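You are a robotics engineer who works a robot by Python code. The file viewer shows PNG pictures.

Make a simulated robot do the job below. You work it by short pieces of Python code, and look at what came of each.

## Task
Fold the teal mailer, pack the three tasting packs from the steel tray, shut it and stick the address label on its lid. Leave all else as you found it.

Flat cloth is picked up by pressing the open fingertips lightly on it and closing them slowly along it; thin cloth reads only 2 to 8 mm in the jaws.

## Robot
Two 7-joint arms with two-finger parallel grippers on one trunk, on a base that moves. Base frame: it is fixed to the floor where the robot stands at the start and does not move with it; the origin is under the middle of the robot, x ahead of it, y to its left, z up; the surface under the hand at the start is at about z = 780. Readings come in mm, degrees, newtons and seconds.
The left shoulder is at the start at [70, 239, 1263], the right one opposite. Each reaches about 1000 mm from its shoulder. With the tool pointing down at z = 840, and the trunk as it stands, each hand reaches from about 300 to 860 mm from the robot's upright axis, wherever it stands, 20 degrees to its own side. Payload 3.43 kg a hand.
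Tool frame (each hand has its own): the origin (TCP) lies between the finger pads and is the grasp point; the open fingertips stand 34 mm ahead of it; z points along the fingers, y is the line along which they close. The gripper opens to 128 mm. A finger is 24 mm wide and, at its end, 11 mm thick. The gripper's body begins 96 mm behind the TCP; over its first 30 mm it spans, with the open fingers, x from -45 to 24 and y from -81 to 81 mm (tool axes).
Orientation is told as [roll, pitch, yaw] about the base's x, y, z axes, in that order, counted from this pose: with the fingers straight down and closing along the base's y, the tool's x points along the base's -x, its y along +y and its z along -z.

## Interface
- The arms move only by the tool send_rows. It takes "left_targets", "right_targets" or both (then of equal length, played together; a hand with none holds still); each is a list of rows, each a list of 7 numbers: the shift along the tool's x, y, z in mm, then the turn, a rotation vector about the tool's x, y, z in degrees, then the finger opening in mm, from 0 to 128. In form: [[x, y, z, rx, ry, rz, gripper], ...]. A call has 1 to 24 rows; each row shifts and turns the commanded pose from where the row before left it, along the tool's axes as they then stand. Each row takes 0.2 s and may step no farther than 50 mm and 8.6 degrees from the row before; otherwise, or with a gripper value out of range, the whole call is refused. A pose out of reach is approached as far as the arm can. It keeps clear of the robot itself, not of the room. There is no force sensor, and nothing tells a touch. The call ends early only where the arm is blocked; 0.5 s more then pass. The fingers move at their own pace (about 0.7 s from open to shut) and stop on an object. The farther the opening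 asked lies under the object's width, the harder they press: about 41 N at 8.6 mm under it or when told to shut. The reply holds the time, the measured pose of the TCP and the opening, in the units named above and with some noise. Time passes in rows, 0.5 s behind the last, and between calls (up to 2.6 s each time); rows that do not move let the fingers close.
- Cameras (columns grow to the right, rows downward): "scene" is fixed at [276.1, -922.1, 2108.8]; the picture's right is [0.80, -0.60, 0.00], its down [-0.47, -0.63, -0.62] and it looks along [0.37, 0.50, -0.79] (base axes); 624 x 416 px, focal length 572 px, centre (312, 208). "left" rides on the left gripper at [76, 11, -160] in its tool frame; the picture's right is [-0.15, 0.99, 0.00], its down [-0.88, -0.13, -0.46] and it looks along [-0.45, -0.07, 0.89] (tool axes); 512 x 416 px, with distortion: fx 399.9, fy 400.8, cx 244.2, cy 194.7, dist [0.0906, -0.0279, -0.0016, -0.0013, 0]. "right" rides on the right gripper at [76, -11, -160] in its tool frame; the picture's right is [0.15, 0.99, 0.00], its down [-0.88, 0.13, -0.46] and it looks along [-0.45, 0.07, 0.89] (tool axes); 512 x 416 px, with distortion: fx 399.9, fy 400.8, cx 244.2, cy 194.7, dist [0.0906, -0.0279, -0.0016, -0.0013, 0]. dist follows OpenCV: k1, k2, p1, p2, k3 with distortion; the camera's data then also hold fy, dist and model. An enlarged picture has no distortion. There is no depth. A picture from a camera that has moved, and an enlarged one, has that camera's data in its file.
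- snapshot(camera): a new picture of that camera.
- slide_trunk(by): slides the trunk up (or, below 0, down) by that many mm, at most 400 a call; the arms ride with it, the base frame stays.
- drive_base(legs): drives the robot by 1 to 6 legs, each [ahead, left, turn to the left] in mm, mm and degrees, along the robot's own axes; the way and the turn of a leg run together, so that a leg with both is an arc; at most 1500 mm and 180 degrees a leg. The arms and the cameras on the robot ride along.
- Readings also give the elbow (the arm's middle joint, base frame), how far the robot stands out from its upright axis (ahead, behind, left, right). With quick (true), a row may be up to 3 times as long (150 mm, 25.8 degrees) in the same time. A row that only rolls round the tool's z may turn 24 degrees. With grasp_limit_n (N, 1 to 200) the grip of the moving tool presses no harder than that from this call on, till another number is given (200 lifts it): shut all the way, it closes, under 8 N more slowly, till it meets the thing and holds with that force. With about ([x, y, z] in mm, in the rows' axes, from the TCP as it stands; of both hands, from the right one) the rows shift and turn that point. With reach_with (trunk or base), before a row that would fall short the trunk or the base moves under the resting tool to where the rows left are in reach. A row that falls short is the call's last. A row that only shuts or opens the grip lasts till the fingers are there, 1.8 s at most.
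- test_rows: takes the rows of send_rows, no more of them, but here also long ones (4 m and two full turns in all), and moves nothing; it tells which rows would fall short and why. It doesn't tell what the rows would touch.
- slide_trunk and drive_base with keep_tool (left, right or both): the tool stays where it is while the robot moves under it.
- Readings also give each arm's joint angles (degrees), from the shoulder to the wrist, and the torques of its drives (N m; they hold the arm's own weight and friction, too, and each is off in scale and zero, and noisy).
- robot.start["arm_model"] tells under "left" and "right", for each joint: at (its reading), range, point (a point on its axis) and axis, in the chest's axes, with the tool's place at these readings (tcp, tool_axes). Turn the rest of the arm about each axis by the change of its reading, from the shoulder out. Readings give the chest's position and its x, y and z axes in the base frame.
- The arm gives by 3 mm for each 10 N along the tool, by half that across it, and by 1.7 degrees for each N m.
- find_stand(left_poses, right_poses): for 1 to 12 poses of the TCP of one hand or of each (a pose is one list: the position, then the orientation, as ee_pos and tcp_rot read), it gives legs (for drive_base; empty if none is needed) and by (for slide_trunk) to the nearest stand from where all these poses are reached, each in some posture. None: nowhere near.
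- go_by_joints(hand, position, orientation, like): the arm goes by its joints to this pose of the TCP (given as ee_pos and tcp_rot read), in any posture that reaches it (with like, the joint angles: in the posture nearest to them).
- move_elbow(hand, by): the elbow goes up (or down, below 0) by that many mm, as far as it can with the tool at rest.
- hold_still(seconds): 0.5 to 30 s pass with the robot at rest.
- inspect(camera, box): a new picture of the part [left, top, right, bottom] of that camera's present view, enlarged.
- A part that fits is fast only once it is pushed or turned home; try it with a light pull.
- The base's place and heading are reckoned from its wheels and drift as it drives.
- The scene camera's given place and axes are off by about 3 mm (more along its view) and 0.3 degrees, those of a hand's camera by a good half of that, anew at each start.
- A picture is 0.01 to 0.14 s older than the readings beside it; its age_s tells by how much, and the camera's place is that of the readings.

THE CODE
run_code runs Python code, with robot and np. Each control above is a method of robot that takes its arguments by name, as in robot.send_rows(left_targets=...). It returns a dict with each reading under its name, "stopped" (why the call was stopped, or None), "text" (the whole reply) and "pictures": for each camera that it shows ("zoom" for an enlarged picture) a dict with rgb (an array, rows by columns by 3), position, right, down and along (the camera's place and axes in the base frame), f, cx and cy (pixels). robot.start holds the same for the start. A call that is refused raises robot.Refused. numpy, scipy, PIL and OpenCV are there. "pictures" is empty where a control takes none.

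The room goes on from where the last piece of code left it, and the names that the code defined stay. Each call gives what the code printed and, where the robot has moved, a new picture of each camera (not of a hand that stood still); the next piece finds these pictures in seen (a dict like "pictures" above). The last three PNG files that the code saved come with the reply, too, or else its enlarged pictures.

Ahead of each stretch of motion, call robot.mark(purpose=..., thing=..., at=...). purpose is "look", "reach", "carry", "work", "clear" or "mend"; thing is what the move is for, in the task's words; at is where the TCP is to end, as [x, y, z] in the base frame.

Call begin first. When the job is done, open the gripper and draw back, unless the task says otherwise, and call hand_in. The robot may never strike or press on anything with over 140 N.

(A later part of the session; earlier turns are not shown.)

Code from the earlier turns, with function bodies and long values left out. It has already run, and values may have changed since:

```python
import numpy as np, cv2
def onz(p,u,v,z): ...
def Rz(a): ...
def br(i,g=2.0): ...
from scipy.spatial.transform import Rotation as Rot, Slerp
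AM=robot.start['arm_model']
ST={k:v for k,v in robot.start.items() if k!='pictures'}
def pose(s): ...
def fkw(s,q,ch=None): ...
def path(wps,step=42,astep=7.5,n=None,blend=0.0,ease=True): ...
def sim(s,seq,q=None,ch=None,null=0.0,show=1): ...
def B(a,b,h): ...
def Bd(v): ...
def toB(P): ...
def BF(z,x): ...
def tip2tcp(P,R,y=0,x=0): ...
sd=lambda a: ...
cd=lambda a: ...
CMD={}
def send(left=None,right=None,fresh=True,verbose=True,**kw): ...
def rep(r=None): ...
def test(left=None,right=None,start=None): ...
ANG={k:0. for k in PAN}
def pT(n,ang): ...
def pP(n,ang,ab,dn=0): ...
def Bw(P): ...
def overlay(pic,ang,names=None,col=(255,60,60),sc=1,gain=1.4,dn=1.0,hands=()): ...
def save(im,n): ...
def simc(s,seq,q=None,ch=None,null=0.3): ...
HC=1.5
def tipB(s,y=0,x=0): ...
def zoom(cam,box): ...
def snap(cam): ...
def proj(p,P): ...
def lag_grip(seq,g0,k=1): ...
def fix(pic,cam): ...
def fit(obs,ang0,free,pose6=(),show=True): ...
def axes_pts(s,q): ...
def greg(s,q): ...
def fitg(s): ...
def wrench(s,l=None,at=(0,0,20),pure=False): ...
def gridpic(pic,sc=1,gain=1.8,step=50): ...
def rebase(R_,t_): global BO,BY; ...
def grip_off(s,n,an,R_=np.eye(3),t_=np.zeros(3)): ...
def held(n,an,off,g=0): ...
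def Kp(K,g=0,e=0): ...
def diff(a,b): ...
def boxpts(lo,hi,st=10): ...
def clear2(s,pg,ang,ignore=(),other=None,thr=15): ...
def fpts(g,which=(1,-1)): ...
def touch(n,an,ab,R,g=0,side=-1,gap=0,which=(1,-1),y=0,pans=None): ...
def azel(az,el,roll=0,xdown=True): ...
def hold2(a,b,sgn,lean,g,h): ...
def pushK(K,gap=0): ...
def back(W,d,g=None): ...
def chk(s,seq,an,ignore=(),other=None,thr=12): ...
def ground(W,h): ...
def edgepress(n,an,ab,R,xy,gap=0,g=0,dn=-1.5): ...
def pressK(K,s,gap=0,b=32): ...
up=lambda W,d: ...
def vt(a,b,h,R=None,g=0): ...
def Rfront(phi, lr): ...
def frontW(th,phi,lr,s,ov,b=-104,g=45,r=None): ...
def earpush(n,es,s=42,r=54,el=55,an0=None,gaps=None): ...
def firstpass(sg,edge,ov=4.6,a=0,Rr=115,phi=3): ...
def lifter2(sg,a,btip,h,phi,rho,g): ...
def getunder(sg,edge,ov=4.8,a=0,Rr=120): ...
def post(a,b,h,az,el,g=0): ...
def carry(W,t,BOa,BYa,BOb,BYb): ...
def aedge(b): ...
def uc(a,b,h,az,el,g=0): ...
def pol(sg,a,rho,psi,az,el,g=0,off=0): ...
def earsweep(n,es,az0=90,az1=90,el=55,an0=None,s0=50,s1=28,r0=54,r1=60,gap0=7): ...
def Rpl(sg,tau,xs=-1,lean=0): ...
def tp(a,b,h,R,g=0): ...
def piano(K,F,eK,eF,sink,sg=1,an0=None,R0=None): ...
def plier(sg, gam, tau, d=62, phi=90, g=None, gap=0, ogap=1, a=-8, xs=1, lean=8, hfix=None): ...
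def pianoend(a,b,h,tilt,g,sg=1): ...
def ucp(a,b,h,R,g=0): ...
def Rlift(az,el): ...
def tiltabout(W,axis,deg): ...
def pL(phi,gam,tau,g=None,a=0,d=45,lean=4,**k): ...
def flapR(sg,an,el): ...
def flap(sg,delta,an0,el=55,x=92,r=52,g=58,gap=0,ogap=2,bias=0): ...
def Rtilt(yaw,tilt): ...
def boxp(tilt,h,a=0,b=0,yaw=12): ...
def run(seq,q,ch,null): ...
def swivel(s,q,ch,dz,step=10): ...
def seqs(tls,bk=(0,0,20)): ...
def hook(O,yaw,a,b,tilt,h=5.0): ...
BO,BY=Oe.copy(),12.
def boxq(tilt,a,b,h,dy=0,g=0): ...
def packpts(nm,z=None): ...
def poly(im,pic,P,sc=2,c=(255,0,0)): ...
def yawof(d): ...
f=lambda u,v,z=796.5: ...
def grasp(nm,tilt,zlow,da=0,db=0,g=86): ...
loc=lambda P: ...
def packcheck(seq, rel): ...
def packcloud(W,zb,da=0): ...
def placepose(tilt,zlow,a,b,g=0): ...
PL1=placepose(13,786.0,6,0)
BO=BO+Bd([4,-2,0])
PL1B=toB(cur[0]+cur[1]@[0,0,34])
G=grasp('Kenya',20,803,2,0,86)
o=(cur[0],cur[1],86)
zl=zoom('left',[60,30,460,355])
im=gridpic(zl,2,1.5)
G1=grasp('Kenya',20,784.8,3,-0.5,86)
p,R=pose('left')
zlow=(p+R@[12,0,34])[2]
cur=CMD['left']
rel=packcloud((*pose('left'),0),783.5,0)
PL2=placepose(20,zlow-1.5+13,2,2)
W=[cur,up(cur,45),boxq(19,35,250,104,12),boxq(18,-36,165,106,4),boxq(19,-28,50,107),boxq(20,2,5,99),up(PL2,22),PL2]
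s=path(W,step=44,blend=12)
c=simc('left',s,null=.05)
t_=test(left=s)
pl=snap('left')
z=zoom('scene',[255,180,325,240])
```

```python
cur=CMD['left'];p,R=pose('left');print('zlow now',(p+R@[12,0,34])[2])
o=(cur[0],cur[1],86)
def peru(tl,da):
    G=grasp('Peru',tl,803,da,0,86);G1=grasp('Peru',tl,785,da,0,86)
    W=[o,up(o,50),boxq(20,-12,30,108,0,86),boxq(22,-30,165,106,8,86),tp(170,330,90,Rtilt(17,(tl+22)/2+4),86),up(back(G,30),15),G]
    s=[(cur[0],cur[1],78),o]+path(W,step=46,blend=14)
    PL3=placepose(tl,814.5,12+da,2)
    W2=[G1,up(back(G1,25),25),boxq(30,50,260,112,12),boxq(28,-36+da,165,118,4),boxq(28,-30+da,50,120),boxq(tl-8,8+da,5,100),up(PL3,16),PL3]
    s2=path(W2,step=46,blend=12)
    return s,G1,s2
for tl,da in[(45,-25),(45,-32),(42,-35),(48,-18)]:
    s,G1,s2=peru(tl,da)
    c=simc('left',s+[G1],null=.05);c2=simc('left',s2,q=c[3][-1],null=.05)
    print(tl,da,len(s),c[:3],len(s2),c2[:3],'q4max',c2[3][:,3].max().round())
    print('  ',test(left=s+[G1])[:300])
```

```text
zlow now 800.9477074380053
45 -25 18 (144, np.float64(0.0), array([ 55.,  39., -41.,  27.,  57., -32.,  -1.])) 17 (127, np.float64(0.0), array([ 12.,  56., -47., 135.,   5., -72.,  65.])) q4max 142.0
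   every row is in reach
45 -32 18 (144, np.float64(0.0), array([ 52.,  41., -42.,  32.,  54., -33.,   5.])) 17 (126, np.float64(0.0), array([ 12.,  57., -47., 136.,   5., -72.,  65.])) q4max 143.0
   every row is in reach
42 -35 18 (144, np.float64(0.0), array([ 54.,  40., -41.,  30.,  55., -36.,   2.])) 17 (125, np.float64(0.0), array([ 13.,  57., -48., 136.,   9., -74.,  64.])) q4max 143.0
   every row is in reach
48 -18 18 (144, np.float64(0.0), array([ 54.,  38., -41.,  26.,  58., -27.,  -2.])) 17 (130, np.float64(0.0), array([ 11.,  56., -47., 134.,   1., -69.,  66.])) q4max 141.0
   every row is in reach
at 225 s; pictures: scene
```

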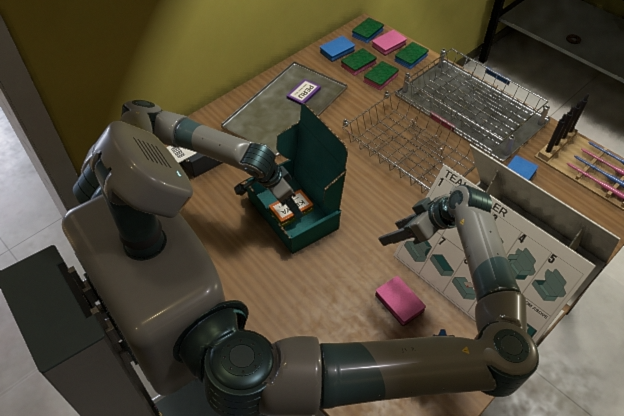

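```python
s,G1,s2=peru(45,-25);chk('left',s[3:],ANG,thr=8)
c=simc('left',s,null=.05);print([fkw('left',q)[2][3].round().tolist() for q in c[3][6::3]])
robot.mark(purpose='reach',thing='tasting pack PERU on the steel tray',at=[float(x) for x in G1[0]])
r=send(left=s,fresh=False)
zl=zoom('left',[60,30,460,355]);im=gridpic(zl,2,1.5);poly(im,zl,packpts('Peru'));save(im,'l.png')
```

```text
left 13 [289. 407.  48.] {'tray': ('f-', 20)}
  left 14 [298. 411.  31.] {'tray': ('f+', 3)}
[[498.0, 299.0, 1171.0], [497.0, 299.0, 1168.0], [542.0, 273.0, 1127.0], [625.0, 212.0, 1091.0]]
t 230.5 stopped None
["left joints allow a turn about the tool's z of: [190.0, -240.0]"]
left [1149.7  322.8  835.1] B [275.1 400.8  55.1] rpy [0.1, -44.9, 18.7] g 86.3 err [-0.4 -1.1 -0.4] 0.2deg 
   q [55.9, 44.9, -55.7, 37.8, 58.8, -32.2, 13.6] el [674.0, 173.1, 1094.2] tq [24.0, 10.84, 6.25, 2.85, -0.45, -0.05, 0.1]
right [ 926.6 -408.2 1004.7] B [  87.2 -340.   224.7] rpy [7.3, -34.9, 97.4] g 57.7 err [228.8   4.3  -3. ] 0.2deg 
   q [81.8, 34.1, -86.4, 91.8, -67.3, 68.7, 131.3] el [760.9, -802.2, 1206.7] tq [27.65, -0.71, 10.37, 0.8, 0.43, -0.49, 0.03]
base [323.8, -347.2, -0.6] chest [329.1, -345.1, 1259.5]
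at 231 s; pictures: scene, left, l.png
```

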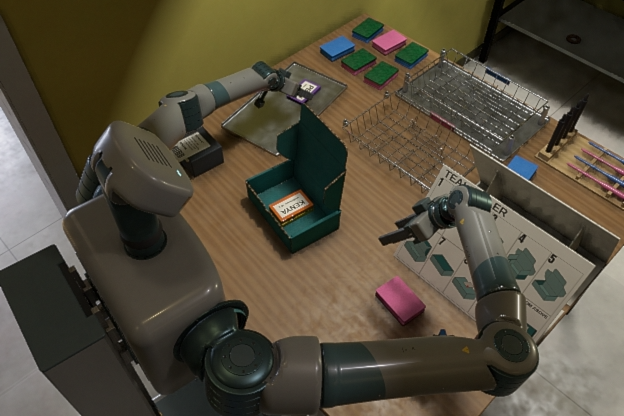

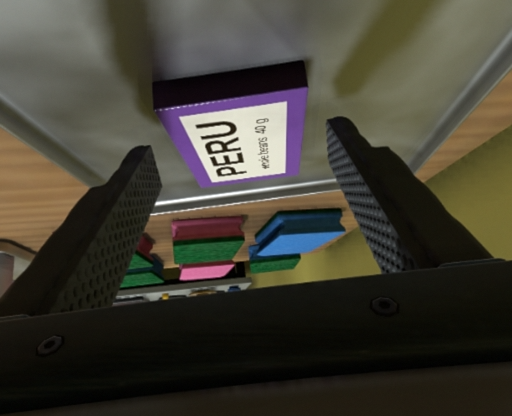

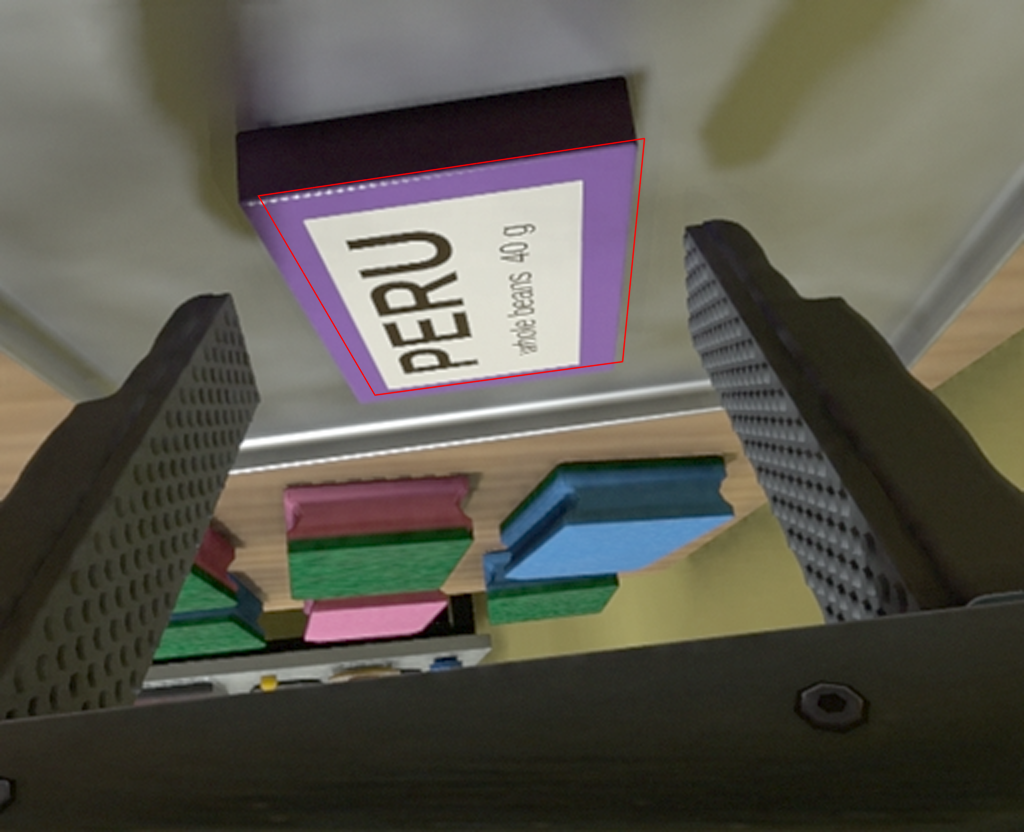

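```python
G1=grasp('Peru',45,785,-25,-1,86)
r=send(left=[up(G1,9),up(G1,2),G1,(G1[0],G1[1],0)],fresh=False,grasp_limit_n=25,verbose=False)
p,R=pose('left');zlow=(p+R@[12,0,34])[2];print('zlow',zlow,'g',ST['left_grip_width'],wrench('left',pure=True))
cur=CMD['left'];rel=packcloud((*pose('left'),0),782.5,25)
PL3=placepose(45,zlow+28.5,-15,2)
W2=[cur,up(back(cur,25),25),boxq(32,60,260,118,12),boxq(27,-52,170,128,4),boxq(27,-46,55,130),boxq(37,-17,5,104),up(PL3,16),PL3]
s2=path(W2,step=46,blend=12);print(len(s2),packcheck(s2,rel));chk('left',[(p,R,69) for p,R,_ in s2[1:]],ANG,thr=8)
c=simc('left',s2,null=.05);print(c[:3],c[3][:,3].max(),[fkw('left',q)[2][3].round().tolist() for q in c[3][7::2]]);print(test(left=s2))
```

```text
zlow 786.200617525267 g 67.9 (array([-0.6,  0.1, -0.8]), array([-0., -0.,  0.]))
17 {'dL': (16.9, 12), 'oL': (12.8, 11), 'bL': (12.0, 11), 'iL': (12.0, 11), 'K': (15.9, 16), 'lid': (23.2, 14), 'F': (35.1, 14)}
(129, np.float64(0.0), array([ 17.,  59., -54., 136.,   4., -72.,  69.])) 141.18632634386026 [[475.0, 308.0, 1187.0], [449.0, 316.0, 1219.0], [466.0, 310.0, 1190.0], [519.0, 275.0, 1110.0], [496.0, 248.0, 1041.0]]
every row is in reach
at 233 s; pictures: scene, left
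```

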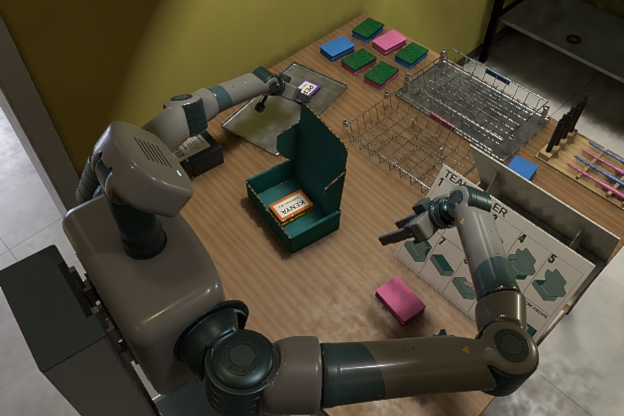

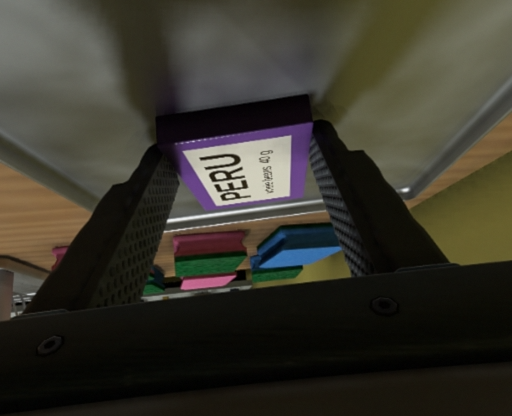

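```python
PL3=placepose(45,zlow+27.5,-15,2)
W2=[cur,up(back(cur,25),25),boxq(32,60,260,120,12),boxq(27,-52,170,131,4),boxq(27,-46,55,133),boxq(37,-17,5,104),up(PL3,16),PL3]
s2=path(W2,step=46,blend=12)
robot.mark(purpose='carry',thing='tasting pack PERU into the teal mailer',at=[float(x) for x in PL3[0]])
r=send(left=s2,fresh=False)
print(wrench('left',pure=True))
z=zoom('scene',[255,170,325,240]);save(gridpic(z,2,2.2),'s.png')
```

```text
t 237.4 stopped None
["left joints allow a turn about the tool's z of: [290.0, -190.0]"]
left [816.8 -62.9 848.2] B [-39.   -0.4  68.2] rpy [0.1, -45.0, -2.5] g 67.9 err [ 0.1 -2.4  2. ] 0.3deg 
   q [27.3, 61.1, -66.9, 136.8, 3.0, -72.9, 76.8] el [515.1, 254.0, 1059.2] tq [10.72, 14.09, 7.3, 4.92, -1.05, -0.54, 0.09]
right [ 926.7 -408.5 1004.6] B [  87.3 -340.3  224.6] rpy [7.3, -34.9, 97.4] g 57.7 err [228.9   4.   -3.1] 0.2deg 
   q [81.8, 34.0, -86.3, 91.5, -67.1, 68.9, 131.2] el [758.9, -802.5, 1209.9] tq [27.88, -0.29, 10.29, 0.63, 0.46, -0.45, 0.01]
base [323.8, -347.2, -0.5] chest [327.9, -345.7, 1257.6]
(array([1. , 0.7, 0.4]), array([-0., -0.,  0.]))
at 237 s; pictures: scene, left, s.png
```

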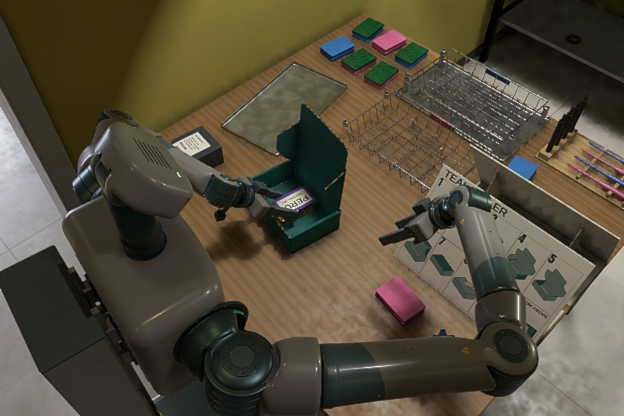

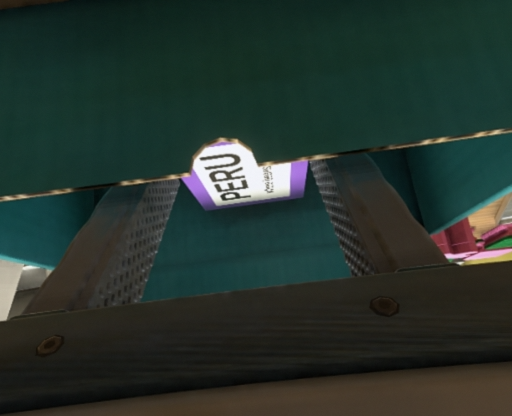

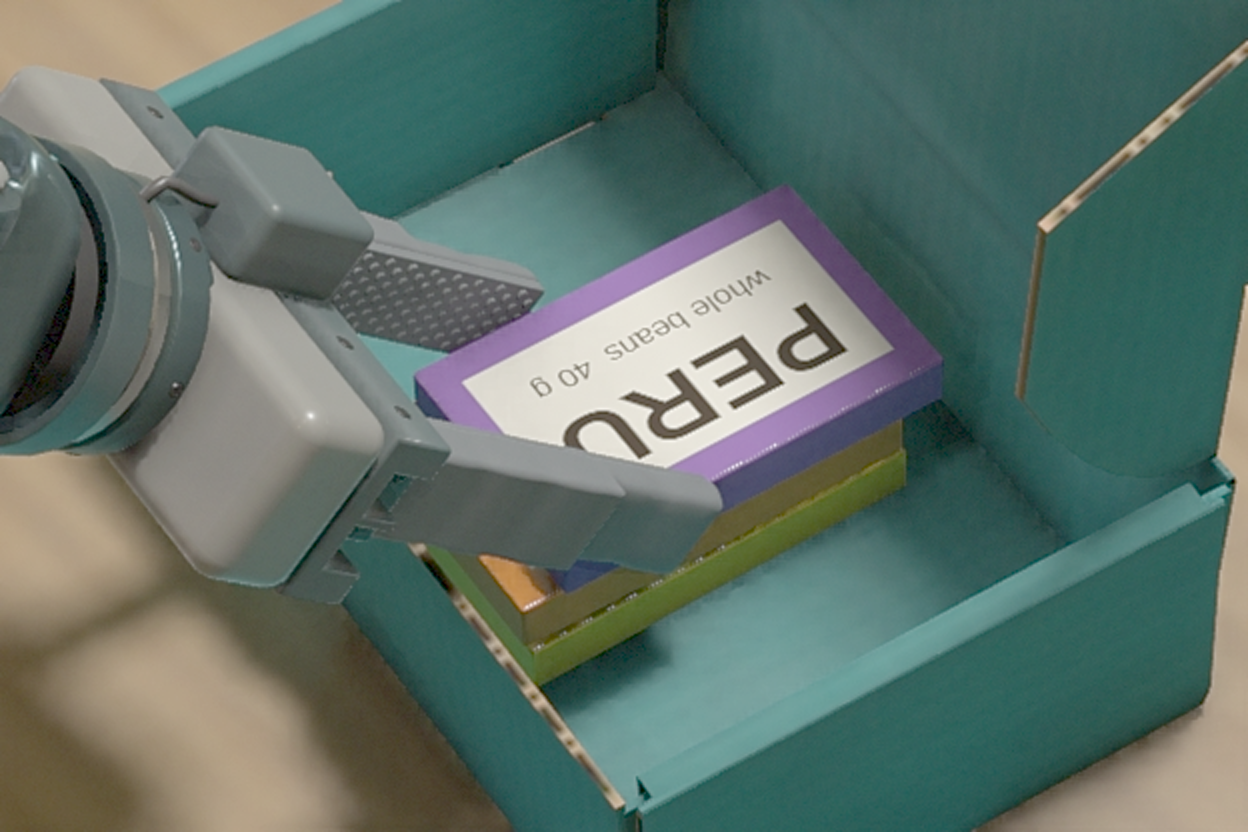

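```python
ps=snap('scene');pl=snap('left')
from PIL import Image
Image.fromarray(cv2.resize(br(ps['rgb'],1.3),None,fx=2,fy=2,interpolation=cv2.INTER_CUBIC)).save('/tmp/a.png')
Image.fromarray(overlay(pl,ANG,sc=2,hands=['left'])).save('/tmp/b.png')
uv=proj(ps,B(30,0,80)[None]);print(uv)
u,v=uv[0]
z=zoom('scene',[u-100,v-75,u+100,v+58])
Image.fromarray(overlay(z,ANG,names=['lid','tuck','F'],sc=1.5)).save('/tmp/c.png')
```

```text
[[302.56970206 191.01976109]]
at 237 s; pictures: a.png, b.png, c.png
```

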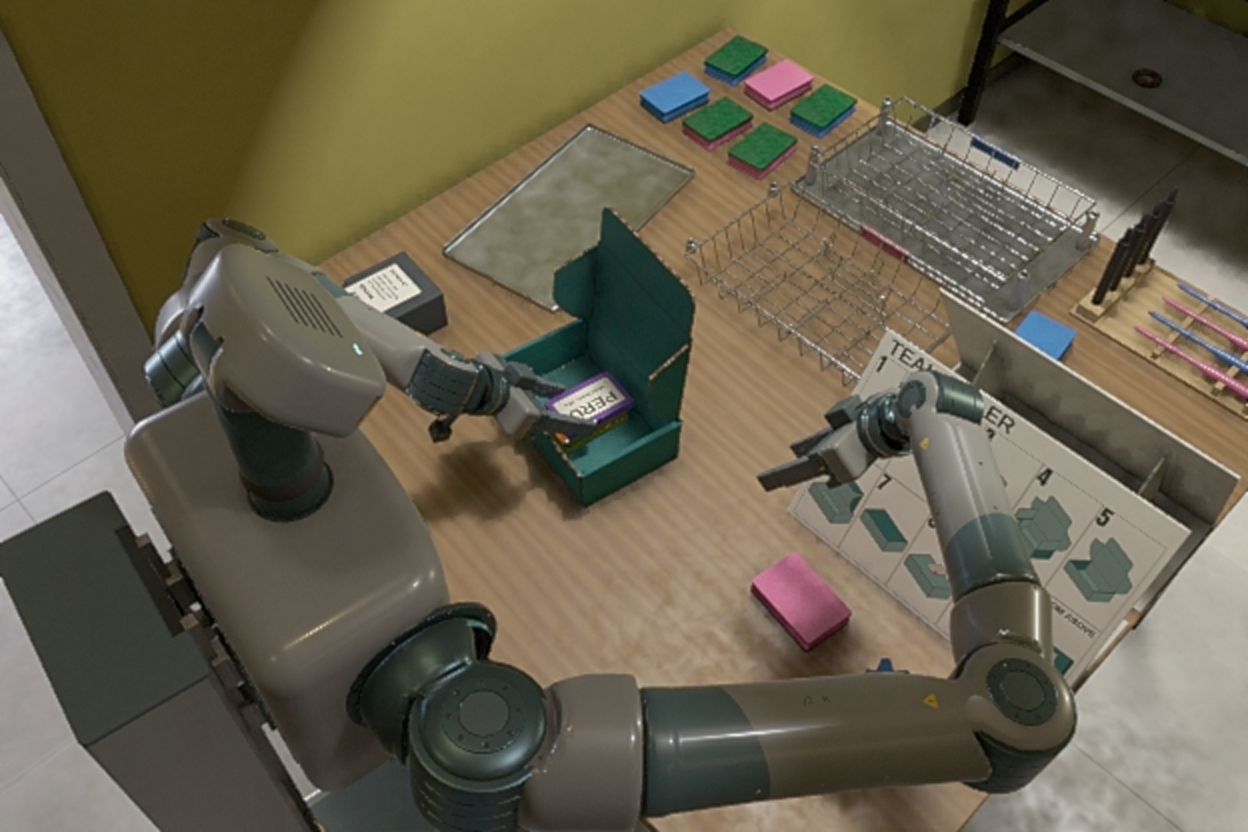

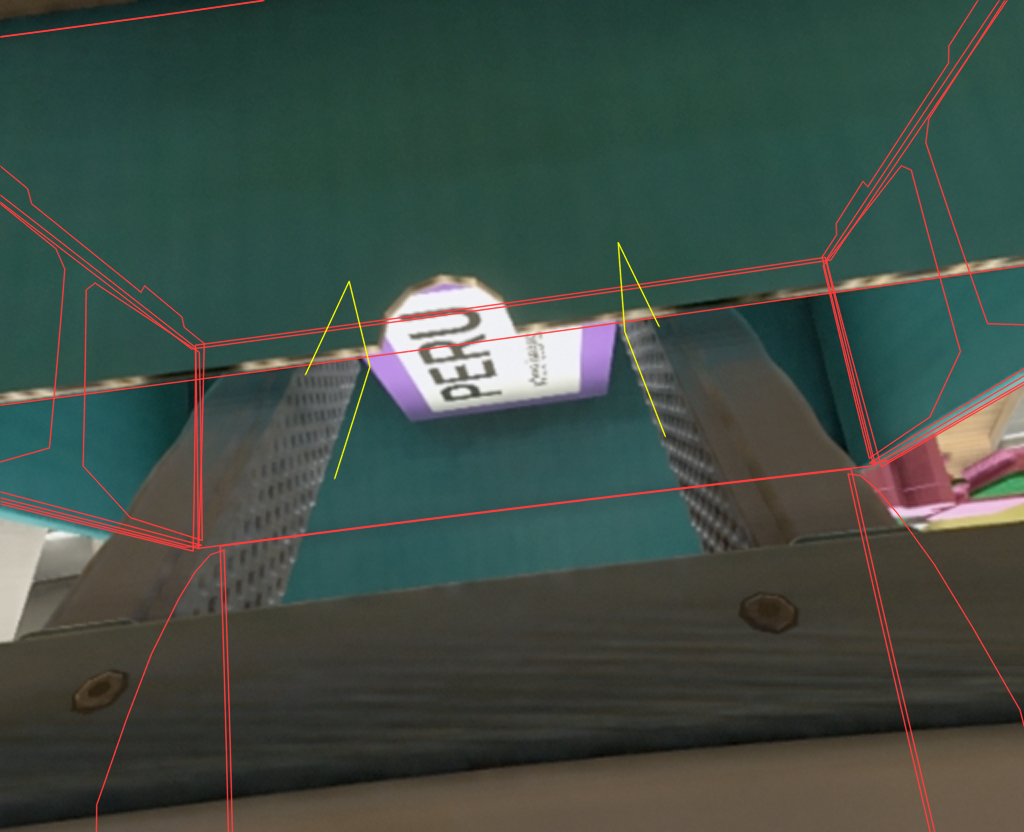

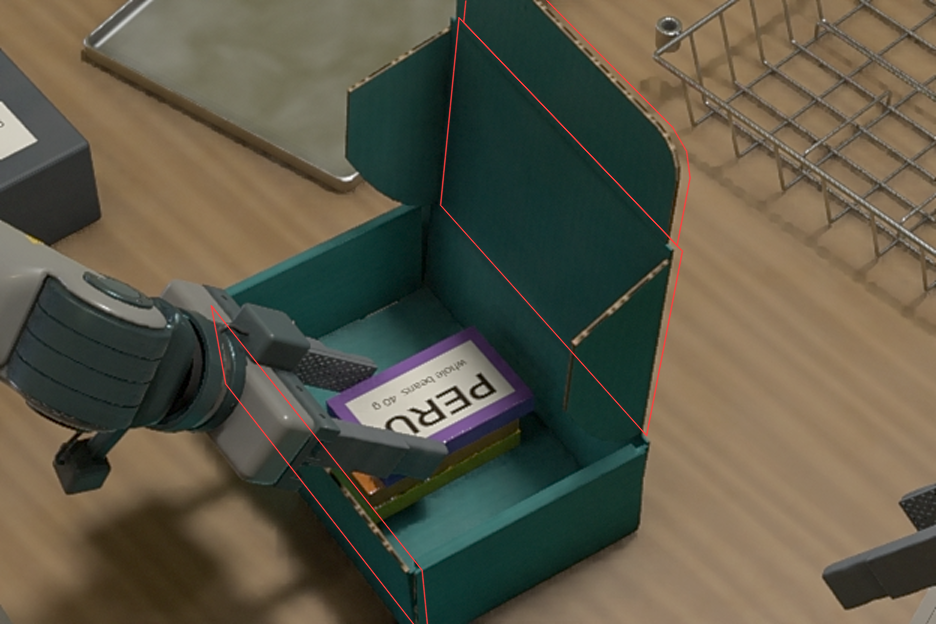

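```python
uv=proj(ps,B(-5,-10,35)[None]);u,v=uv[0]
z=zoom('scene',[u-45,v-30,u+45,v+30])
im=gridpic(z,2,1.6);save(im,'/tmp/a.png')
uv=proj(ps,B(80,0,200)[None]);u,v=uv[0]
z2=zoom('scene',[u-90,v-65,u+90,v+55])
save(gridpic(z2,2,1.8),'/tmp/b.png')
print(ST.get('stands out'),[k for k in ST])
print(CMD['left'][2],tipB('left'));rep()
```

```text
[715.0, 299.0, 677.0, 526.0] ['stopped', 'text', 'time_s', 'left_ee_pos', 'left_tcp_rot', 'left_grip_width', 'left_joint angles', 'left_joint torques', 'left_elbow', 'right_ee_pos', 'right_tcp_rot', 'right_grip_width', 'right_joint angles', 'right_joint torques', 'right_elbow', 'trunk travel left (down, up)', 'robot x, y, heading', 'stands out', 'chest position', 'chest axes', 'arm_model', "left joints allow a turn about the tool's z of", "right joints allow a turn about the tool's z of"]
0.0 [-14.94222972  -0.21473843  44.15840606]
left [816.8 -62.9 848.2] B [-39.   -0.4  68.2] rpy [0.1, -45.0, -2.5] g 67.9 err [ 0.1 -2.4  2. ] 0.3deg 
   q [27.3, 61.1, -66.9, 136.8, 3.0, -72.9, 76.8] el [515.1, 254.0, 1059.2] tq [10.72, 14.09, 7.3, 4.92, -1.05, -0.54, 0.09]
right [ 926.7 -408.5 1004.6] B [  87.3 -340.3  224.6] rpy [7.3, -34.9, 97.4] g 57.7 err [228.9   4.   -3.1] 0.2deg 
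   q [81.8, 34.0, -86.3, 91.5, -67.1, 68.9, 131.2] el [758.9, -802.5, 1209.9] tq [27.88, -0.29, 10.29, 0.63, 0.46, -0.45, 0.01]
base [323.8, -347.2, -0.5] chest [327.9, -345.7, 1257.6]
at 237 s; pictures: a.png, b.png
```

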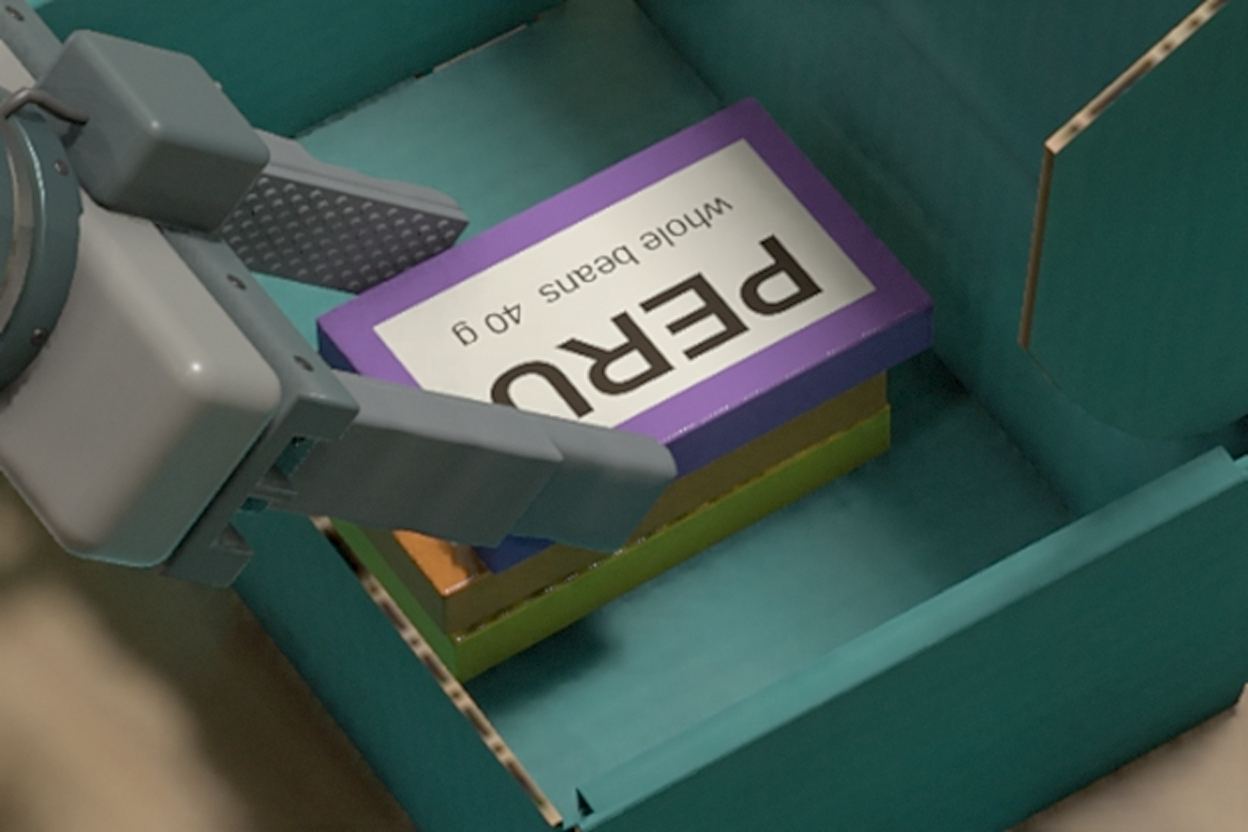

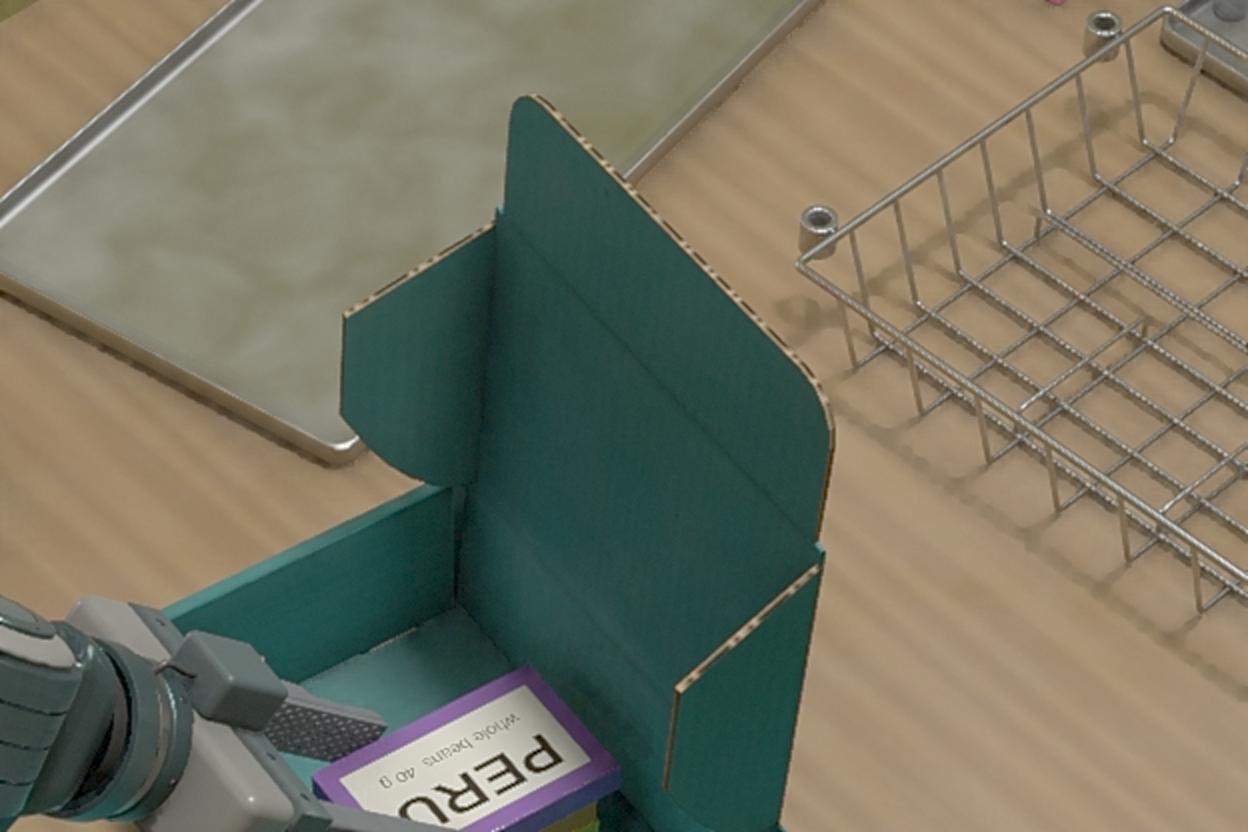

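```python
f2=lambda u,v:((u+.5)/2-.5,(v+.5)/2-.5)
for nm,(u,v),h in[('green front',(458,640),17),('green back',(890,405),17),('peru back R',(933,300),45),('peru back L',(752,98),45),('peru front L',(318,320),45)]:
    print(nm,(toB(onz(z,*f2(u,v),780+h))+[4,-2,0]).round())
# H candidates
pL,RL=CMD['left'][:2]
W0=(pL,RL,0);W1=(pL,RL,86)
for az,el,b in[(90,45,105),(80,45,95),(75,40,90),(75,50,90),(65,45,85),(80,55,95)]:
    R=azel(az,el)
    # slide along -a until the fingers touch K
    H=tp(110,b,62,R,0)
    P=toB(fpts(0,(1,-1))@R.T+H[0]);T=pT('K',ANG);L=(P-T[:3,3])@T[:3,:3]
    ins=(np.abs(L[:,1])<120.5)&(L[:,0]<157.5)
    d=(HC-1.5)-L[ins,2].max()
    H=(H[0]-Bd([d,0,0]),R,0)
    wps=[W1,up(back(W1,40),25),boxq(35,-45,20,135,-15,60),tp(-20,170,150,azel(135,55),20),tp(110,170,110,R,0),(H[0]+Bd([12,0,0]),R,0),H]
    seq=path(wps)
    r=simc('left',seq)
    print(az,el,b,toB(H[0]+R@[0,0,34]).round(1),len(seq),r[:3],'q4max',r[3][:,3].max().round(),clear2('left',H,ANG,thr=8),fkw('left',r[2])[2][3].round())
print(AM['left']['range'],AM['right']['range'])
```

```text
green front [-54. -30.  17.]
green back [ 54. -29.  17.]
peru back R [ 65. -29.  45.]
peru back L [64. 39. 45.]
peru front L [-44.  38.  45.]
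90 45 105 [ 95.5 105.   62. ] 18 (125, np.float64(12.4), array([ 43.,  45., -30.,  59.,  97., -95., -93.])) q4max 144.0 {'K': ('f-', 0.9), 'lid': ('f-', 0.2), 'eKL': ('f-', 1.0), 'dL': ('f-', 0.3), 'oL': ('f-', 3.8)} [ 633.  181. 1048.]
80 45 95 [96.5 95.  62. ] 19 (125, np.float64(12.6), array([  47.,   40.,  -29.,   51.,   91., -104., -103.])) q4max 144.0 {'K': ('f-', 1.8), 'lid': ('f-', 2.1), 'eKL': ('f-', 6.2), 'dL': ('f-', 3.1)} [ 664.  153. 1048.]
75 40 90 [96.8 90.  62. ] 20 (125, np.float64(14.8), array([  51.,   33.,  -18.,   38.,   79., -113., -114.])) q4max 144.0 {'K': ('f-', 1.9), 'lid': ('f-', 3.1), 'dL': ('f-', 6.1)} [ 700.  114. 1053.]
75 50 90 [97.1 90.  62. ] 20 (125, np.float64(12.5), array([  50.,   40.,  -34.,   54.,   89., -104., -104.])) q4max 144.0 {'K': ('f-', 2.2), 'lid': ('f-r', 0.7), 'dL': ('f-r', 0.1)} [ 675.  151. 1061.]
65 45 85 [97.7 85.  62. ] 21 (125, np.float64(601.5), array([ 112.,    5.,  -27.,    2.,   48.,  -79., -172.])) q4max 144.0 {'K': ('f-', 2.0), 'lid': ('f-', 4.1), 'dL': ('f-r', 5.7)} [ 781.  -89. 1445.]
80 55 95 [96.6 95.  62. ] 19 (125, np.float64(12.6), array([ 48.,  45., -38.,  63.,  91., -97., -95.])) q4max 144.0 {'K': ('f-', 1.4), 'lid': ('f-r', 0.1), 'eKL': ('f-', 6.4), 'dL': ('f-r', 0.4)} [ 650.  178. 1065.]
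[[-66.0, 170.0], [-23.0, 147.0], [-147.0, 147.0], [2.0, 144.0], [-164.0, 164.0], [-115.0, 115.0], [-172.0, 172.0]] [[-66.0, 170.0], [-23.0, 147.0], [-147.0, 147.0], [2.0, 144.0], [-164.0, 164.0], [-115.0, 115.0], [-172.0, 172.0]]
at 237 s; pictures: none, as the robot has not moved
```

```python
def Hpose(az,el,b,h,an,gap=0.5):
    R=azel(az,el);H=tp(110,b,h,R,0)
    P=toB(fpts(0,(1,-1))@R.T+H[0]);T=pT('K',an);L=(P-T[:3,3])@T[:3,:3]
    ins=(np.abs(L[:,1])<120.5)&(L[:,0]<157.5)
    d=(HC-1.5)-L[ins,2].max()-gap
    return (H[0]-Bd([d,0,0]),R,0)
def pinch(an,dt=25,b=15,lean=33,g=0):
    T=pT('tuck',an);e=T[:3,0]
    R=BF(-e*cd(lean)+np.array([0,1.,0])*sd(lean),(0,-1,0))
    return tip2tcp(Bw(pP('tuck',an,(311+dt,b))),R),R,g
def armd(qL,qR):
    def seg(s,q):
        p,R,pts=fkw(s,q);K=[pts[1],pts[3],pts[5],p]
        return np.vstack([K[i]+(K[i+1]-K[i])*np.linspace(0,1,10)[:,None] for i in range(3)])
    A,Bq=seg('left',qL),seg('right',qR)
    return np.linalg.norm(A[:,None]-Bq[None],axis=2).min()
H=Hpose(80,43,95,62,ANG);preH=(H[0]+Bd([14,0,0]),H[1],0)
wps=[W1,boxq(41,-17,0,72,0,86),boxq(28,-25,10,118,-5,80),tp(-35,110,135,azel(155,62),50),tp(10,195,135,azel(120,52),20),tp(112,165,105,H[1],0),preH]
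seqL=path(wps,step=42,astep=7.8)
r=simc('left',seqL);print(len(seqL),r[:3]);QL=r[3];print(QL[:,3].round(),QL[:,5].round())
chk('left',seqL,ANG,thr=14)
pre=back(pinch(ANG,g=40),75)
seqR=path([pose('right')+(58,),(pre[0]+Bd([0,-70,25]),pre[1],45),pre],n=len(seqL))
r=simc('right',seqR);print(r[:3]);QR=r[3];chk('right',seqR,ANG,thr=14)
print([round(armd(a,b)) for a,b in zip(QL,QR)])
def an1(t):
    an=dict(ANG);an['tuck']=t;an['lid']=ANG['lid']+12*t/108;return an
ts=np.linspace(0,108,15)
s1=[pinch(an1(t)) for t in ts]
q=sim('right',path([pre,s1[0]])+s1,q=QR[-1],null=0.3,show=2)
chk('right',s1,[an1(t) for t in ts],ignore=('tuck',),other=H,thr=14)
print(armd(QL[-1],q))
```

```text
18 (129, np.float64(0.1), array([  51.,   36.,  -27.,   42.,   87., -106., -108.]))
[139. 140. 139. 136. 132. 126. 119. 112. 104.  96.  87.  78.  68.  55.
  38.  31.  40.  42.] [ -76.  -80.  -83.  -71.  -60.  -51.  -47.  -47.  -51.  -59.  -71.  -82.
  -91. -100. -108. -110. -108. -106.]
(753, np.float64(0.0), array([101.,  -3., -99.,  63., -56.,  59., 153.]))
[381, 365, 353, 378, 402, 417, 421, 426, 431, 436, 425, 410, 398, 387, 367, 342, 316, 304]
0 [ 964.  -94. 1097.] el [ 811. -515. 1316.] q [  99.   -6. -100.   61.  -57.   57.  153.] err 0.0
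2 [ 962.  -73. 1065.] el [ 809. -494. 1295.] q [  96.   -9. -101.   58.  -58.   56.  153.] err 0.0
4 [ 941.  -72. 1065.] el [ 806. -513. 1343.] q [ 103.   -6. -108.   78.  -80.   40.  172.] err 0.0
6 [ 922.  -71. 1060.] el [ 805. -524. 1158.] q [  75.   -5.  -77.   92. -132.   72.  172.] err 0.3
8 [ 904.  -70. 1051.] el [ 769. -507. 1068.] q [  62.   -7.  -72.  101. -159.   81.  170.] err 0.0
10 [ 890.  -70. 1038.] el [ 765. -517. 1058.] q [  61.   -5.  -84.  106. -164.   80.  172.] err 59.3
12 [ 881.  -69. 1023.] el [ 766. -529. 1056.] q [  62.   -4.  -96.  111. -164.   83.  172.] err 137.9
14 [ 875.  -69. 1007.] el [ 777. -534. 1075.] q [  66.   -3. -110.  115. -164.   88.  172.] err 207.5
16 [875. -69. 991.] el [ 794. -512. 1128.] q [  75.   -7. -128.  117. -164.   97.  172.] err 252.3
  right 14 [ 46.  15. 222.] {'F': ('body', 13.7)}
344.5121825797936
at 237 s; pictures: none, as the robot has not moved
```

```python
def pinch(an,dt=25,b=15,lean=33,g=0,xs=1):
    T=pT('tuck',an);e=T[:3,0]
    R=BF(-e*cd(lean)+np.array([0,1.,0])*sd(lean),(0,xs,0))
    return tip2tcp(Bw(pP('tuck',an,(311+dt,b))),R),R,g
def rollz(W,d): return (W[0],W[1]@Rot.from_euler('z',d,degrees=True).as_matrix(),W[2])
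for lean in(25,33,42):
  pre=back(pinch(ANG,g=40,lean=lean),75)
  P0=pose('right')+(58,)
  for sgn in(1,-1):
    mid=rollz(((P0[0]+pre[0])/2+[0,0,25],pre[1],50),sgn*90)
    seqR=path([P0,mid,pre],n=24)
    r=simc('right',seqR)
    if r[1]>2: continue
    s1=[pinch(an1(t),lean=lean) for t in ts]
    print('lean',lean,sgn,r[:3])
    r2=simc('right',path([pre,s1[0]])+s1,q=r[3][-1]);print(r2[1]);print(r2[3][::3].round())
    chk('right',s1,[an1(t) for t in ts],ignore=('tuck',),other=H,thr=14)
```

```text
lean 25 1 (712, np.float64(0.0), array([ 98., -10., -88.,  53., -68.,  75., -25.]))
199.3
[[  95.  -12.  -90.   52.  -69.   72.  -25.]
 [  95.  -11.  -95.   62.  -78.   63.  -17.]
 [  97.   -9. -100.   87. -115.   60.   13.]
 [  86.  -11.  -99.  100. -154.   80.   20.]
 [  92.  -21. -123.  100. -164.   92.   39.]
 [  90.  -23. -147.   93. -164.  112.   51.]]
lean 33 1 (753, np.float64(0.0), array([ 95.,  -3., -87.,  63., -69.,  66., -23.]))
185.3
[[  93.   -5.  -89.   61.  -70.   64.  -23.]
 [  93.   -6.  -94.   69.  -80.   55.  -16.]
 [  92.   -4.  -96.   92. -122.   56.   11.]
 [  77.   -5.  -93.  103. -161.   75.   12.]
 [  92.  -17. -124.  105. -164.   87.   40.]
 [  93.  -23. -147.   97. -164.  108.   55.]]
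lean 42 1 (794, np.float64(0.0), array([ 91.,   4., -85.,  72., -70.,  57., -22.]))
169.9
[[  89.    0.  -87.   69.  -71.   55.  -23.]
 [  89.   -1.  -92.   75.  -81.   47.  -17.]
 [  85.    1.  -91.   95. -128.   51.    7.]
 [  68.    0.  -86.  105. -164.   66.    1.]
 [  71.   -1. -104.  112. -164.   75.   10.]
 [  96.  -23. -147.  103. -164.  102.   56.]]
  right 14 [ 46.  15. 222.] {'lid': ('f-', 12.8), 'dR': ('body', 10.1)}
at 237 s; pictures: none, as the robot has not moved
```

```python
print(ST['trunk travel left (down, up)'])
def pinch(an,dt=25,b=15,lean=33,g=0,xs=1):
    # lean>0: wrist toward -b
    T=pT('tuck',an);e=T[:3,0]
    R=BF(-e*cd(lean)+np.array([0,1.,0])*sd(lean),(0,xs,0))
    return tip2tcp(Bw(pP('tuck',an,(311+dt,b))),R),R,g
def anLT(lam,tau,K=89):
    an=dict(ANG);an['K']=K;an['lid']=90+lam-K;an['tuck']=tau;an['dL']=an['dR']=89;return an
def pl2(an,psi,b=-55,lean=-25,g=55,d=42,xs=1,gap=0):
    # psi: wrist toward the robot; B = front finger on the tuck's outer face
    z0=np.array([sd(psi),0,-cd(psi)]);R=BF(z0*cd(lean)+np.array([0,1.,0])*sd(lean),(0,xs,0))
    sB=1 if R[:,1]@Bd([-1,0,0])>0 else -1
    T=pT('tuck',an);nrm=Rz(BY)@T[:3,2]
    xl=12 if R[:,0]@Bd(z0)>0 else -12
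    c=Bw(pP('tuck',an,(311+d,b),-1.5))
    p=c-R@[xl,sB*(g/2+1),34.]
    P=np.array([[x,sB*(g/2+y),34.] for x in(-12,12) for y in(1,11)])@R.T+p
    p=p-nrm*(((P-c)@nrm).max()+gap)
    Tl=pT('lid',an);nl=Rz(BY)@Tl[:3,2];o=Bw(pP('lid',an,(311,0),-1.5))
    PA=np.array([[x,-sB*(g/2+y),34.] for x in(-12,12) for y in(1,11)])@R.T+p
    k=np.argmax((PA-o)@nl)
    return (p,R,g),-(PA[k]-o)@nl,-(PA[k]-o)@(Rz(BY)@Tl[:3,0])
LT=[(5,52,0),(15,54,0),(25,57,3),(35,61,6),(44,67,10),(50,76,15),(54,87,20),(57,98,24),(60,106,26),(63,109,27),(66,109,28),(70,105,28)]
for lam,tau,psi in LT:
    an=anLT(lam,tau);W,ga,dA=pl2(an,psi)
    print(lam,tau,psi,'tip',pP('tuck',an,(382,0))[[0,2]].round(),'TCP',toB(W[0]).round(),'A gap %.1f at %.0f'%(ga,dA))
for az,el,b in[(-80,50,-95),(-80,43,-95),(-75,45,-90),(-70,50,-85)]:
    H=Hpose(az,el,b,62,ANG)
    seqR=path([pose('right')+(58,),(H[0]+Bd([16,-40,45]),H[1],0),H])
    r=simc('right',seqR);print(az,el,b,len(seqR),r[1:3],clear2('right',H,ANG,thr=25))
```

```text
[-741.0, 199.0]
5 52 0 tip [  8. 271.] TCP [ 64. -52. 297.] A gap 26.5 at -26
15 54 0 tip [-25. 253.] TCP [ 32. -52. 284.] A gap 22.6 at -14
25 57 3 tip [-55. 229.] TCP [  1. -52. 265.] A gap 18.0 at -4
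35 61 6 tip [-78. 198.] TCP [-25. -52. 241.] A gap 12.3 at 6
44 67 10 tip [-92. 165.] TCP [-44. -52. 217.] A gap 7.7 at 14
50 76 15 tip [-94. 137.] TCP [-54. -52. 197.] A gap 4.8 at 21
54 87 20 tip [-88. 115.] TCP [-57. -52. 182.] A gap 3.9 at 28
57 98 24 tip [-78.  99.] TCP [-56. -52. 170.] A gap 4.5 at 35
60 106 26 tip [-69.  88.] TCP [-54. -52. 161.] A gap 5.0 at 42
63 109 27 tip [-66.  79.] TCP [-54. -52. 153.] A gap 4.4 at 46
66 109 28 tip [-66.  71.] TCP [-56. -52. 145.] A gap 3.2 at 47
70 105 28 tip [-70.  61.] TCP [-60. -52. 136.] A gap -0.1 at 48
-80 50 -95 8 (np.float64(0.0), array([ 75.,   8., -99.,  71., -70.,  43., 132.])) {'K': ('f+', 1.8), 'lid': ('f+', 2.5), 'eKR': ('f+', 6.8), 'dR': ('f+', 3.2), 'oR': ('f+', 9.9), 'bR': ('f+', 13.2), 'iR': ('f+', 13.2), 'card': ('cam', 33)}
-80 43 -95 8 (np.float64(0.0), array([ 73.,  10., -99.,  70., -62.,  40., 122.])) {'K': ('f+', 1.9), 'lid': ('f+', 2.6), 'eKR': ('f+', 6.7), 'dR': ('f+', 3.7), 'oR': ('f+', 9.8), 'bR': ('f+', 13.0), 'iR': ('f+', 13.0), 'card': ('cam', 24)}
-75 45 -90 8 (np.float64(0.0), array([ 73.,   7., -98.,  65., -60.,  46., 116.])) {'K': ('f+', 2.7), 'lid': ('f+', 3.3), 'eKR': ('f+', 10.4), 'dR': ('f+r', 4.1), 'oR': ('f+', 13.6), 'bR': ('f+', 16.3), 'iR': ('f+', 16.3), 'card': ('cam', 12)}
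-70 50 -85 8 (np.float64(0.0), array([ 75.,   3., -98.,  60., -62.,  53., 114.])) {'K': ('f+', 2.8), 'lid': ('f+r', 3.0), 'eKR': ('f+', 14.9), 'dR': ('f+r', 3.1), 'oR': ('f+r', 17.1), 'bR': ('f+', 20.3), 'iR': ('f+', 20.3), 'card': ('cam', 6)}
at 237 s; pictures: none, as the robot has not moved
```

```python
H=Hpose(-82,54,-96,62,ANG);print(clear2('right',H,ANG,thr=35))
qH=simc('right',path([pose('right')+(58,),(H[0]+Bd([16,-40,45]),H[1],0),H]))[3][-1]
for xs in(1,-1):
 for l1,l2 in[(0,-25),(-15,-25),(-25,-25),(-30,-35)]:
  pre=back(pinch(ANG,g=40,lean=l1,b=-20,xs=xs),70)
  Rm=Rot.from_matrix([boxq(25,0,0,0)[1],pre[1]]);Rm=Slerp([0,1],Rm)(0.55).as_matrix()
  wps=[W1,boxq(41,-17,0,72,0,86),boxq(28,-25,0,118,0,80),tp(-5,-5,290,Rm,55),(pre[0]+Bd([-40,0,8]),pre[1],40),pre]
  sA=path(wps,step=45,astep=7.8)
  s1=[pinch(an1(t),lean=l1,b=-20,xs=xs) for t in ts]
  s2=[pl2(anLT(a,b),c,lean=l2,xs=xs)[0] for a,b,c in LT]
  e=pinch(an1(55),lean=l1,b=-20,xs=xs,g=35)
  tr=path([s1[-1],e,back(e,65),up(s2[0],30),s2[0]])
  q=None;print('xs',xs,'lean',l1,l2)
  for nm,sq in[('A',sA),('1',path([pre,s1[0]])+s1),('tr',tr),('2',s2)]:
    r=simc('left',sq,q=q);q=r[3][-1];Q=r[3]
    print('  ',nm,len(sq),'wall',r[0],'err',r[1],'end',r[2],'q4max',Q[:,3].max().round(),'q6',Q[:,5].min().round(),Q[:,5].max().round(),'q7',Q[:,6].min().round(),Q[:,6].max().round(),'arm',round(min(armd(x,qH) for x in Q)))
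```

```text
{'K': ('f+', 1.8), 'lid': ('f+r', 1.0), 'eKR': ('f+', 5.6), 'dR': ('f+r', 1.4), 'oR': ('f+', 8.6), 'bR': ('f+', 12.2), 'iR': ('f+', 12.2), 'card': ('cam', 45)}
xs 1 lean 0 -25
   A 17 wall 203 err 2.0 end [  88.   37.  -67.   85.   91. -115.  -43.] q4max 140.0 q6 -115.0 -76.0 q7 -43.0 71.0 arm 181
   1 17 wall 217 err 12.6 end [ -3.  40. -36. 120. -93. -48.  23.] q4max 144.0 q6 -113.0 -47.0 q7 -43.0 23.0 arm 172
   tr 20 wall 220 err 56.3 end [ 70.  49. -56. 102.  98. -93. -41.] q4max 144.0 q6 -95.0 -44.0 q7 -41.0 15.0 arm 174
   2 12 wall 176 err 0.0 end [ 36.  68. -58. 137.  52. -54. -32.] q4max 137.0 q6 -93.0 -54.0 q7 -41.0 -32.0 arm 178
xs 1 lean -15 -25
   A 17 wall 200 err 0.0 end [  81.   42.  -57.   82.   96. -111.  -48.] q4max 140.0 q6 -111.0 -76.0 q7 -48.0 71.0 arm 181
   1 17 wall 170 err 0.1 end [  -6.   47.  -29.  117. -109.  -34.   45.] q4max 141.0 q6 -108.0 -10.0 q7 -48.0 45.0 arm 177
   tr 19 wall 149 err 24.1 end [ 70.  49. -55. 102.  98. -93. -41.] q4max 144.0 q6 -94.0 -27.0 q7 -41.0 36.0 arm 179
   2 12 wall 176 err 0.0 end [ 36.  68. -58. 137.  52. -54. -32.] q4max 137.0 q6 -93.0 -54.0 q7 -41.0 -32.0 arm 178
xs 1 lean -25 -25
   A 16 wall 189 err 0.0 end [  76.   45.  -51.   80.  100. -108.  -52.] q4max 140.0 q6 -108.0 -76.0 q7 -52.0 71.0 arm 181
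   1 17 wall 154 err 0.0 end [-12.  25.   2. 114. -33.  23. -36.] q4max 135.0 q6 -105.0 23.0 q7 -51.0 -11.0 arm 181
   tr 19 wall 133 err 0.0 end [ 70.  49. -55. 102.  98. -93. -41.] q4max 139.0 q6 -95.0 15.0 q7 -44.0 -17.0 arm 179
   2 12 wall 176 err 0.0 end [ 36.  68. -58. 137.  52. -54. -32.] q4max 137.0 q6 -93.0 -54.0 q7 -41.0 -32.0 arm 178
xs 1 lean -30 -35
   A 16 wall 184 err 0.0 end [  74.   46.  -48.   79.  103. -107.  -54.] q4max 140.0 q6 -107.0 -76.0 q7 -54.0 71.0 arm 181
   1 17 wall 150 err 0.0 end [-11.  32.  -2. 112. -24.  25. -42.] q4max 132.0 q6 -104.0 25.0 q7 -55.0 -20.0 arm 182
   tr 19 wall 129 err 0.0 end [ 64.  51. -49. 100. 103. -89. -46.] q4max 135.0 q6 -90.0 18.0 q7 -54.0 -17.0 arm 184
   2 12 wall 162 err 0.0 end [ 30.  72. -54. 131.  68. -41. -48.] q4max 131.0 q6 -89.0 -41.0 q7 -49.0 -44.0 arm 179
xs -1 lean 0 -25
   A 17 wall 203 err 0.8 end [  88.   37.  -68.   85.   91. -115.  137.] q4max 140.0 q6 -115.0 -76.0 q7 65.0 141.0 arm 181
   1 17 wall 246 err 12.7 end [-15.   4.   2. 120.  -8.   9. 103.] q4max 144.0 q6 -113.0 9.0 q7 103.0 153.0 arm 172
   tr 20 wall 251 err 49.9 end [ 71.  49. -57. 102.  99. -92. 139.] q4max 144.0 q6 -111.0 1.0 q7 88.0 151.0 arm 174
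   2 12 wall 183 err 0.0 end [ 26.  65. -44. 137.  54. -60. 143.] q4max 137.0 q6 -91.0 -60.0 q7 139.0 146.0 arm 178
xs -1 lean -15 -25
   A 18 wall 203 err 0.0 end [  83.   43.  -61.   83.   98. -109.  131.] q4max 140.0 q6 -109.0 -76.0 q7 65.0 135.0 arm 181
   1 17 wall 190 err 0.0 end [-13.  27.  -6. 117.  21.  15.  88.] q4max 141.0 q6 -106.0 15.0 q7 88.0 146.0 arm 177
   tr 19 wall 186 err 21.8 end [ 71.  49. -57. 102.  99. -92. 139.] q4max 144.0 q6 -94.0 8.0 q7 79.0 143.0 arm 179
   2 12 wall 183 err 0.0 end [ 26.  65. -44. 137.  54. -60. 143.] q4max 137.0 q6 -91.0 -60.0 q7 139.0 146.0 arm 178
xs -1 lean -25 -25
   A 18 wall 203 err 0.0 end [  79.   46.  -56.   80.  103. -105.  127.] q4max 140.0 q6 -105.0 -76.0 q7 66.0 130.0 arm 181
   1 17 wall 167 err 0.0 end [ -9.  43. -17. 114.  34.  23.  83.] q4max 135.0 q6 -102.0 23.0 q7 83.0 138.0 arm 181
   tr 19 wall 152 err 0.0 end [ 71.  49. -57. 102.  99. -92. 139.] q4max 139.0 q6 -94.0 17.0 q7 75.0 140.0 arm 179
   2 12 wall 183 err 0.0 end [ 26.  65. -44. 137.  54. -60. 143.] q4max 137.0 q6 -91.0 -60.0 q7 139.0 146.0 arm 178
xs -1 lean -30 -35
   A 18 wall 203 err 0.0 end [  77.   47.  -54.   79.  106. -104.  125.] q4max 140.0 q6 -104.0 -76.0 q7 66.0 127.0 arm 181
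   1 17 wall 159 err 0.0 end [ -5.  51. -24. 112.  38.  28.  83.] q4max 132.0 q6 -101.0 28.0 q7 83.0 130.0 arm 182
   tr 19 wall 139 err 0.0 end [ 66.  52. -53. 100. 105. -86. 133.] q4max 135.0 q6 -88.0 23.0 q7 75.0 134.0 arm 184
   2 12 wall 166 err 0.0 end [ 23.  70. -45. 131.  69. -44. 129.] q4max 131.0 q6 -86.0 -44.0 q7 129.0 135.0 arm 179
at 237 s; pictures: none, as the robot has not moved
```

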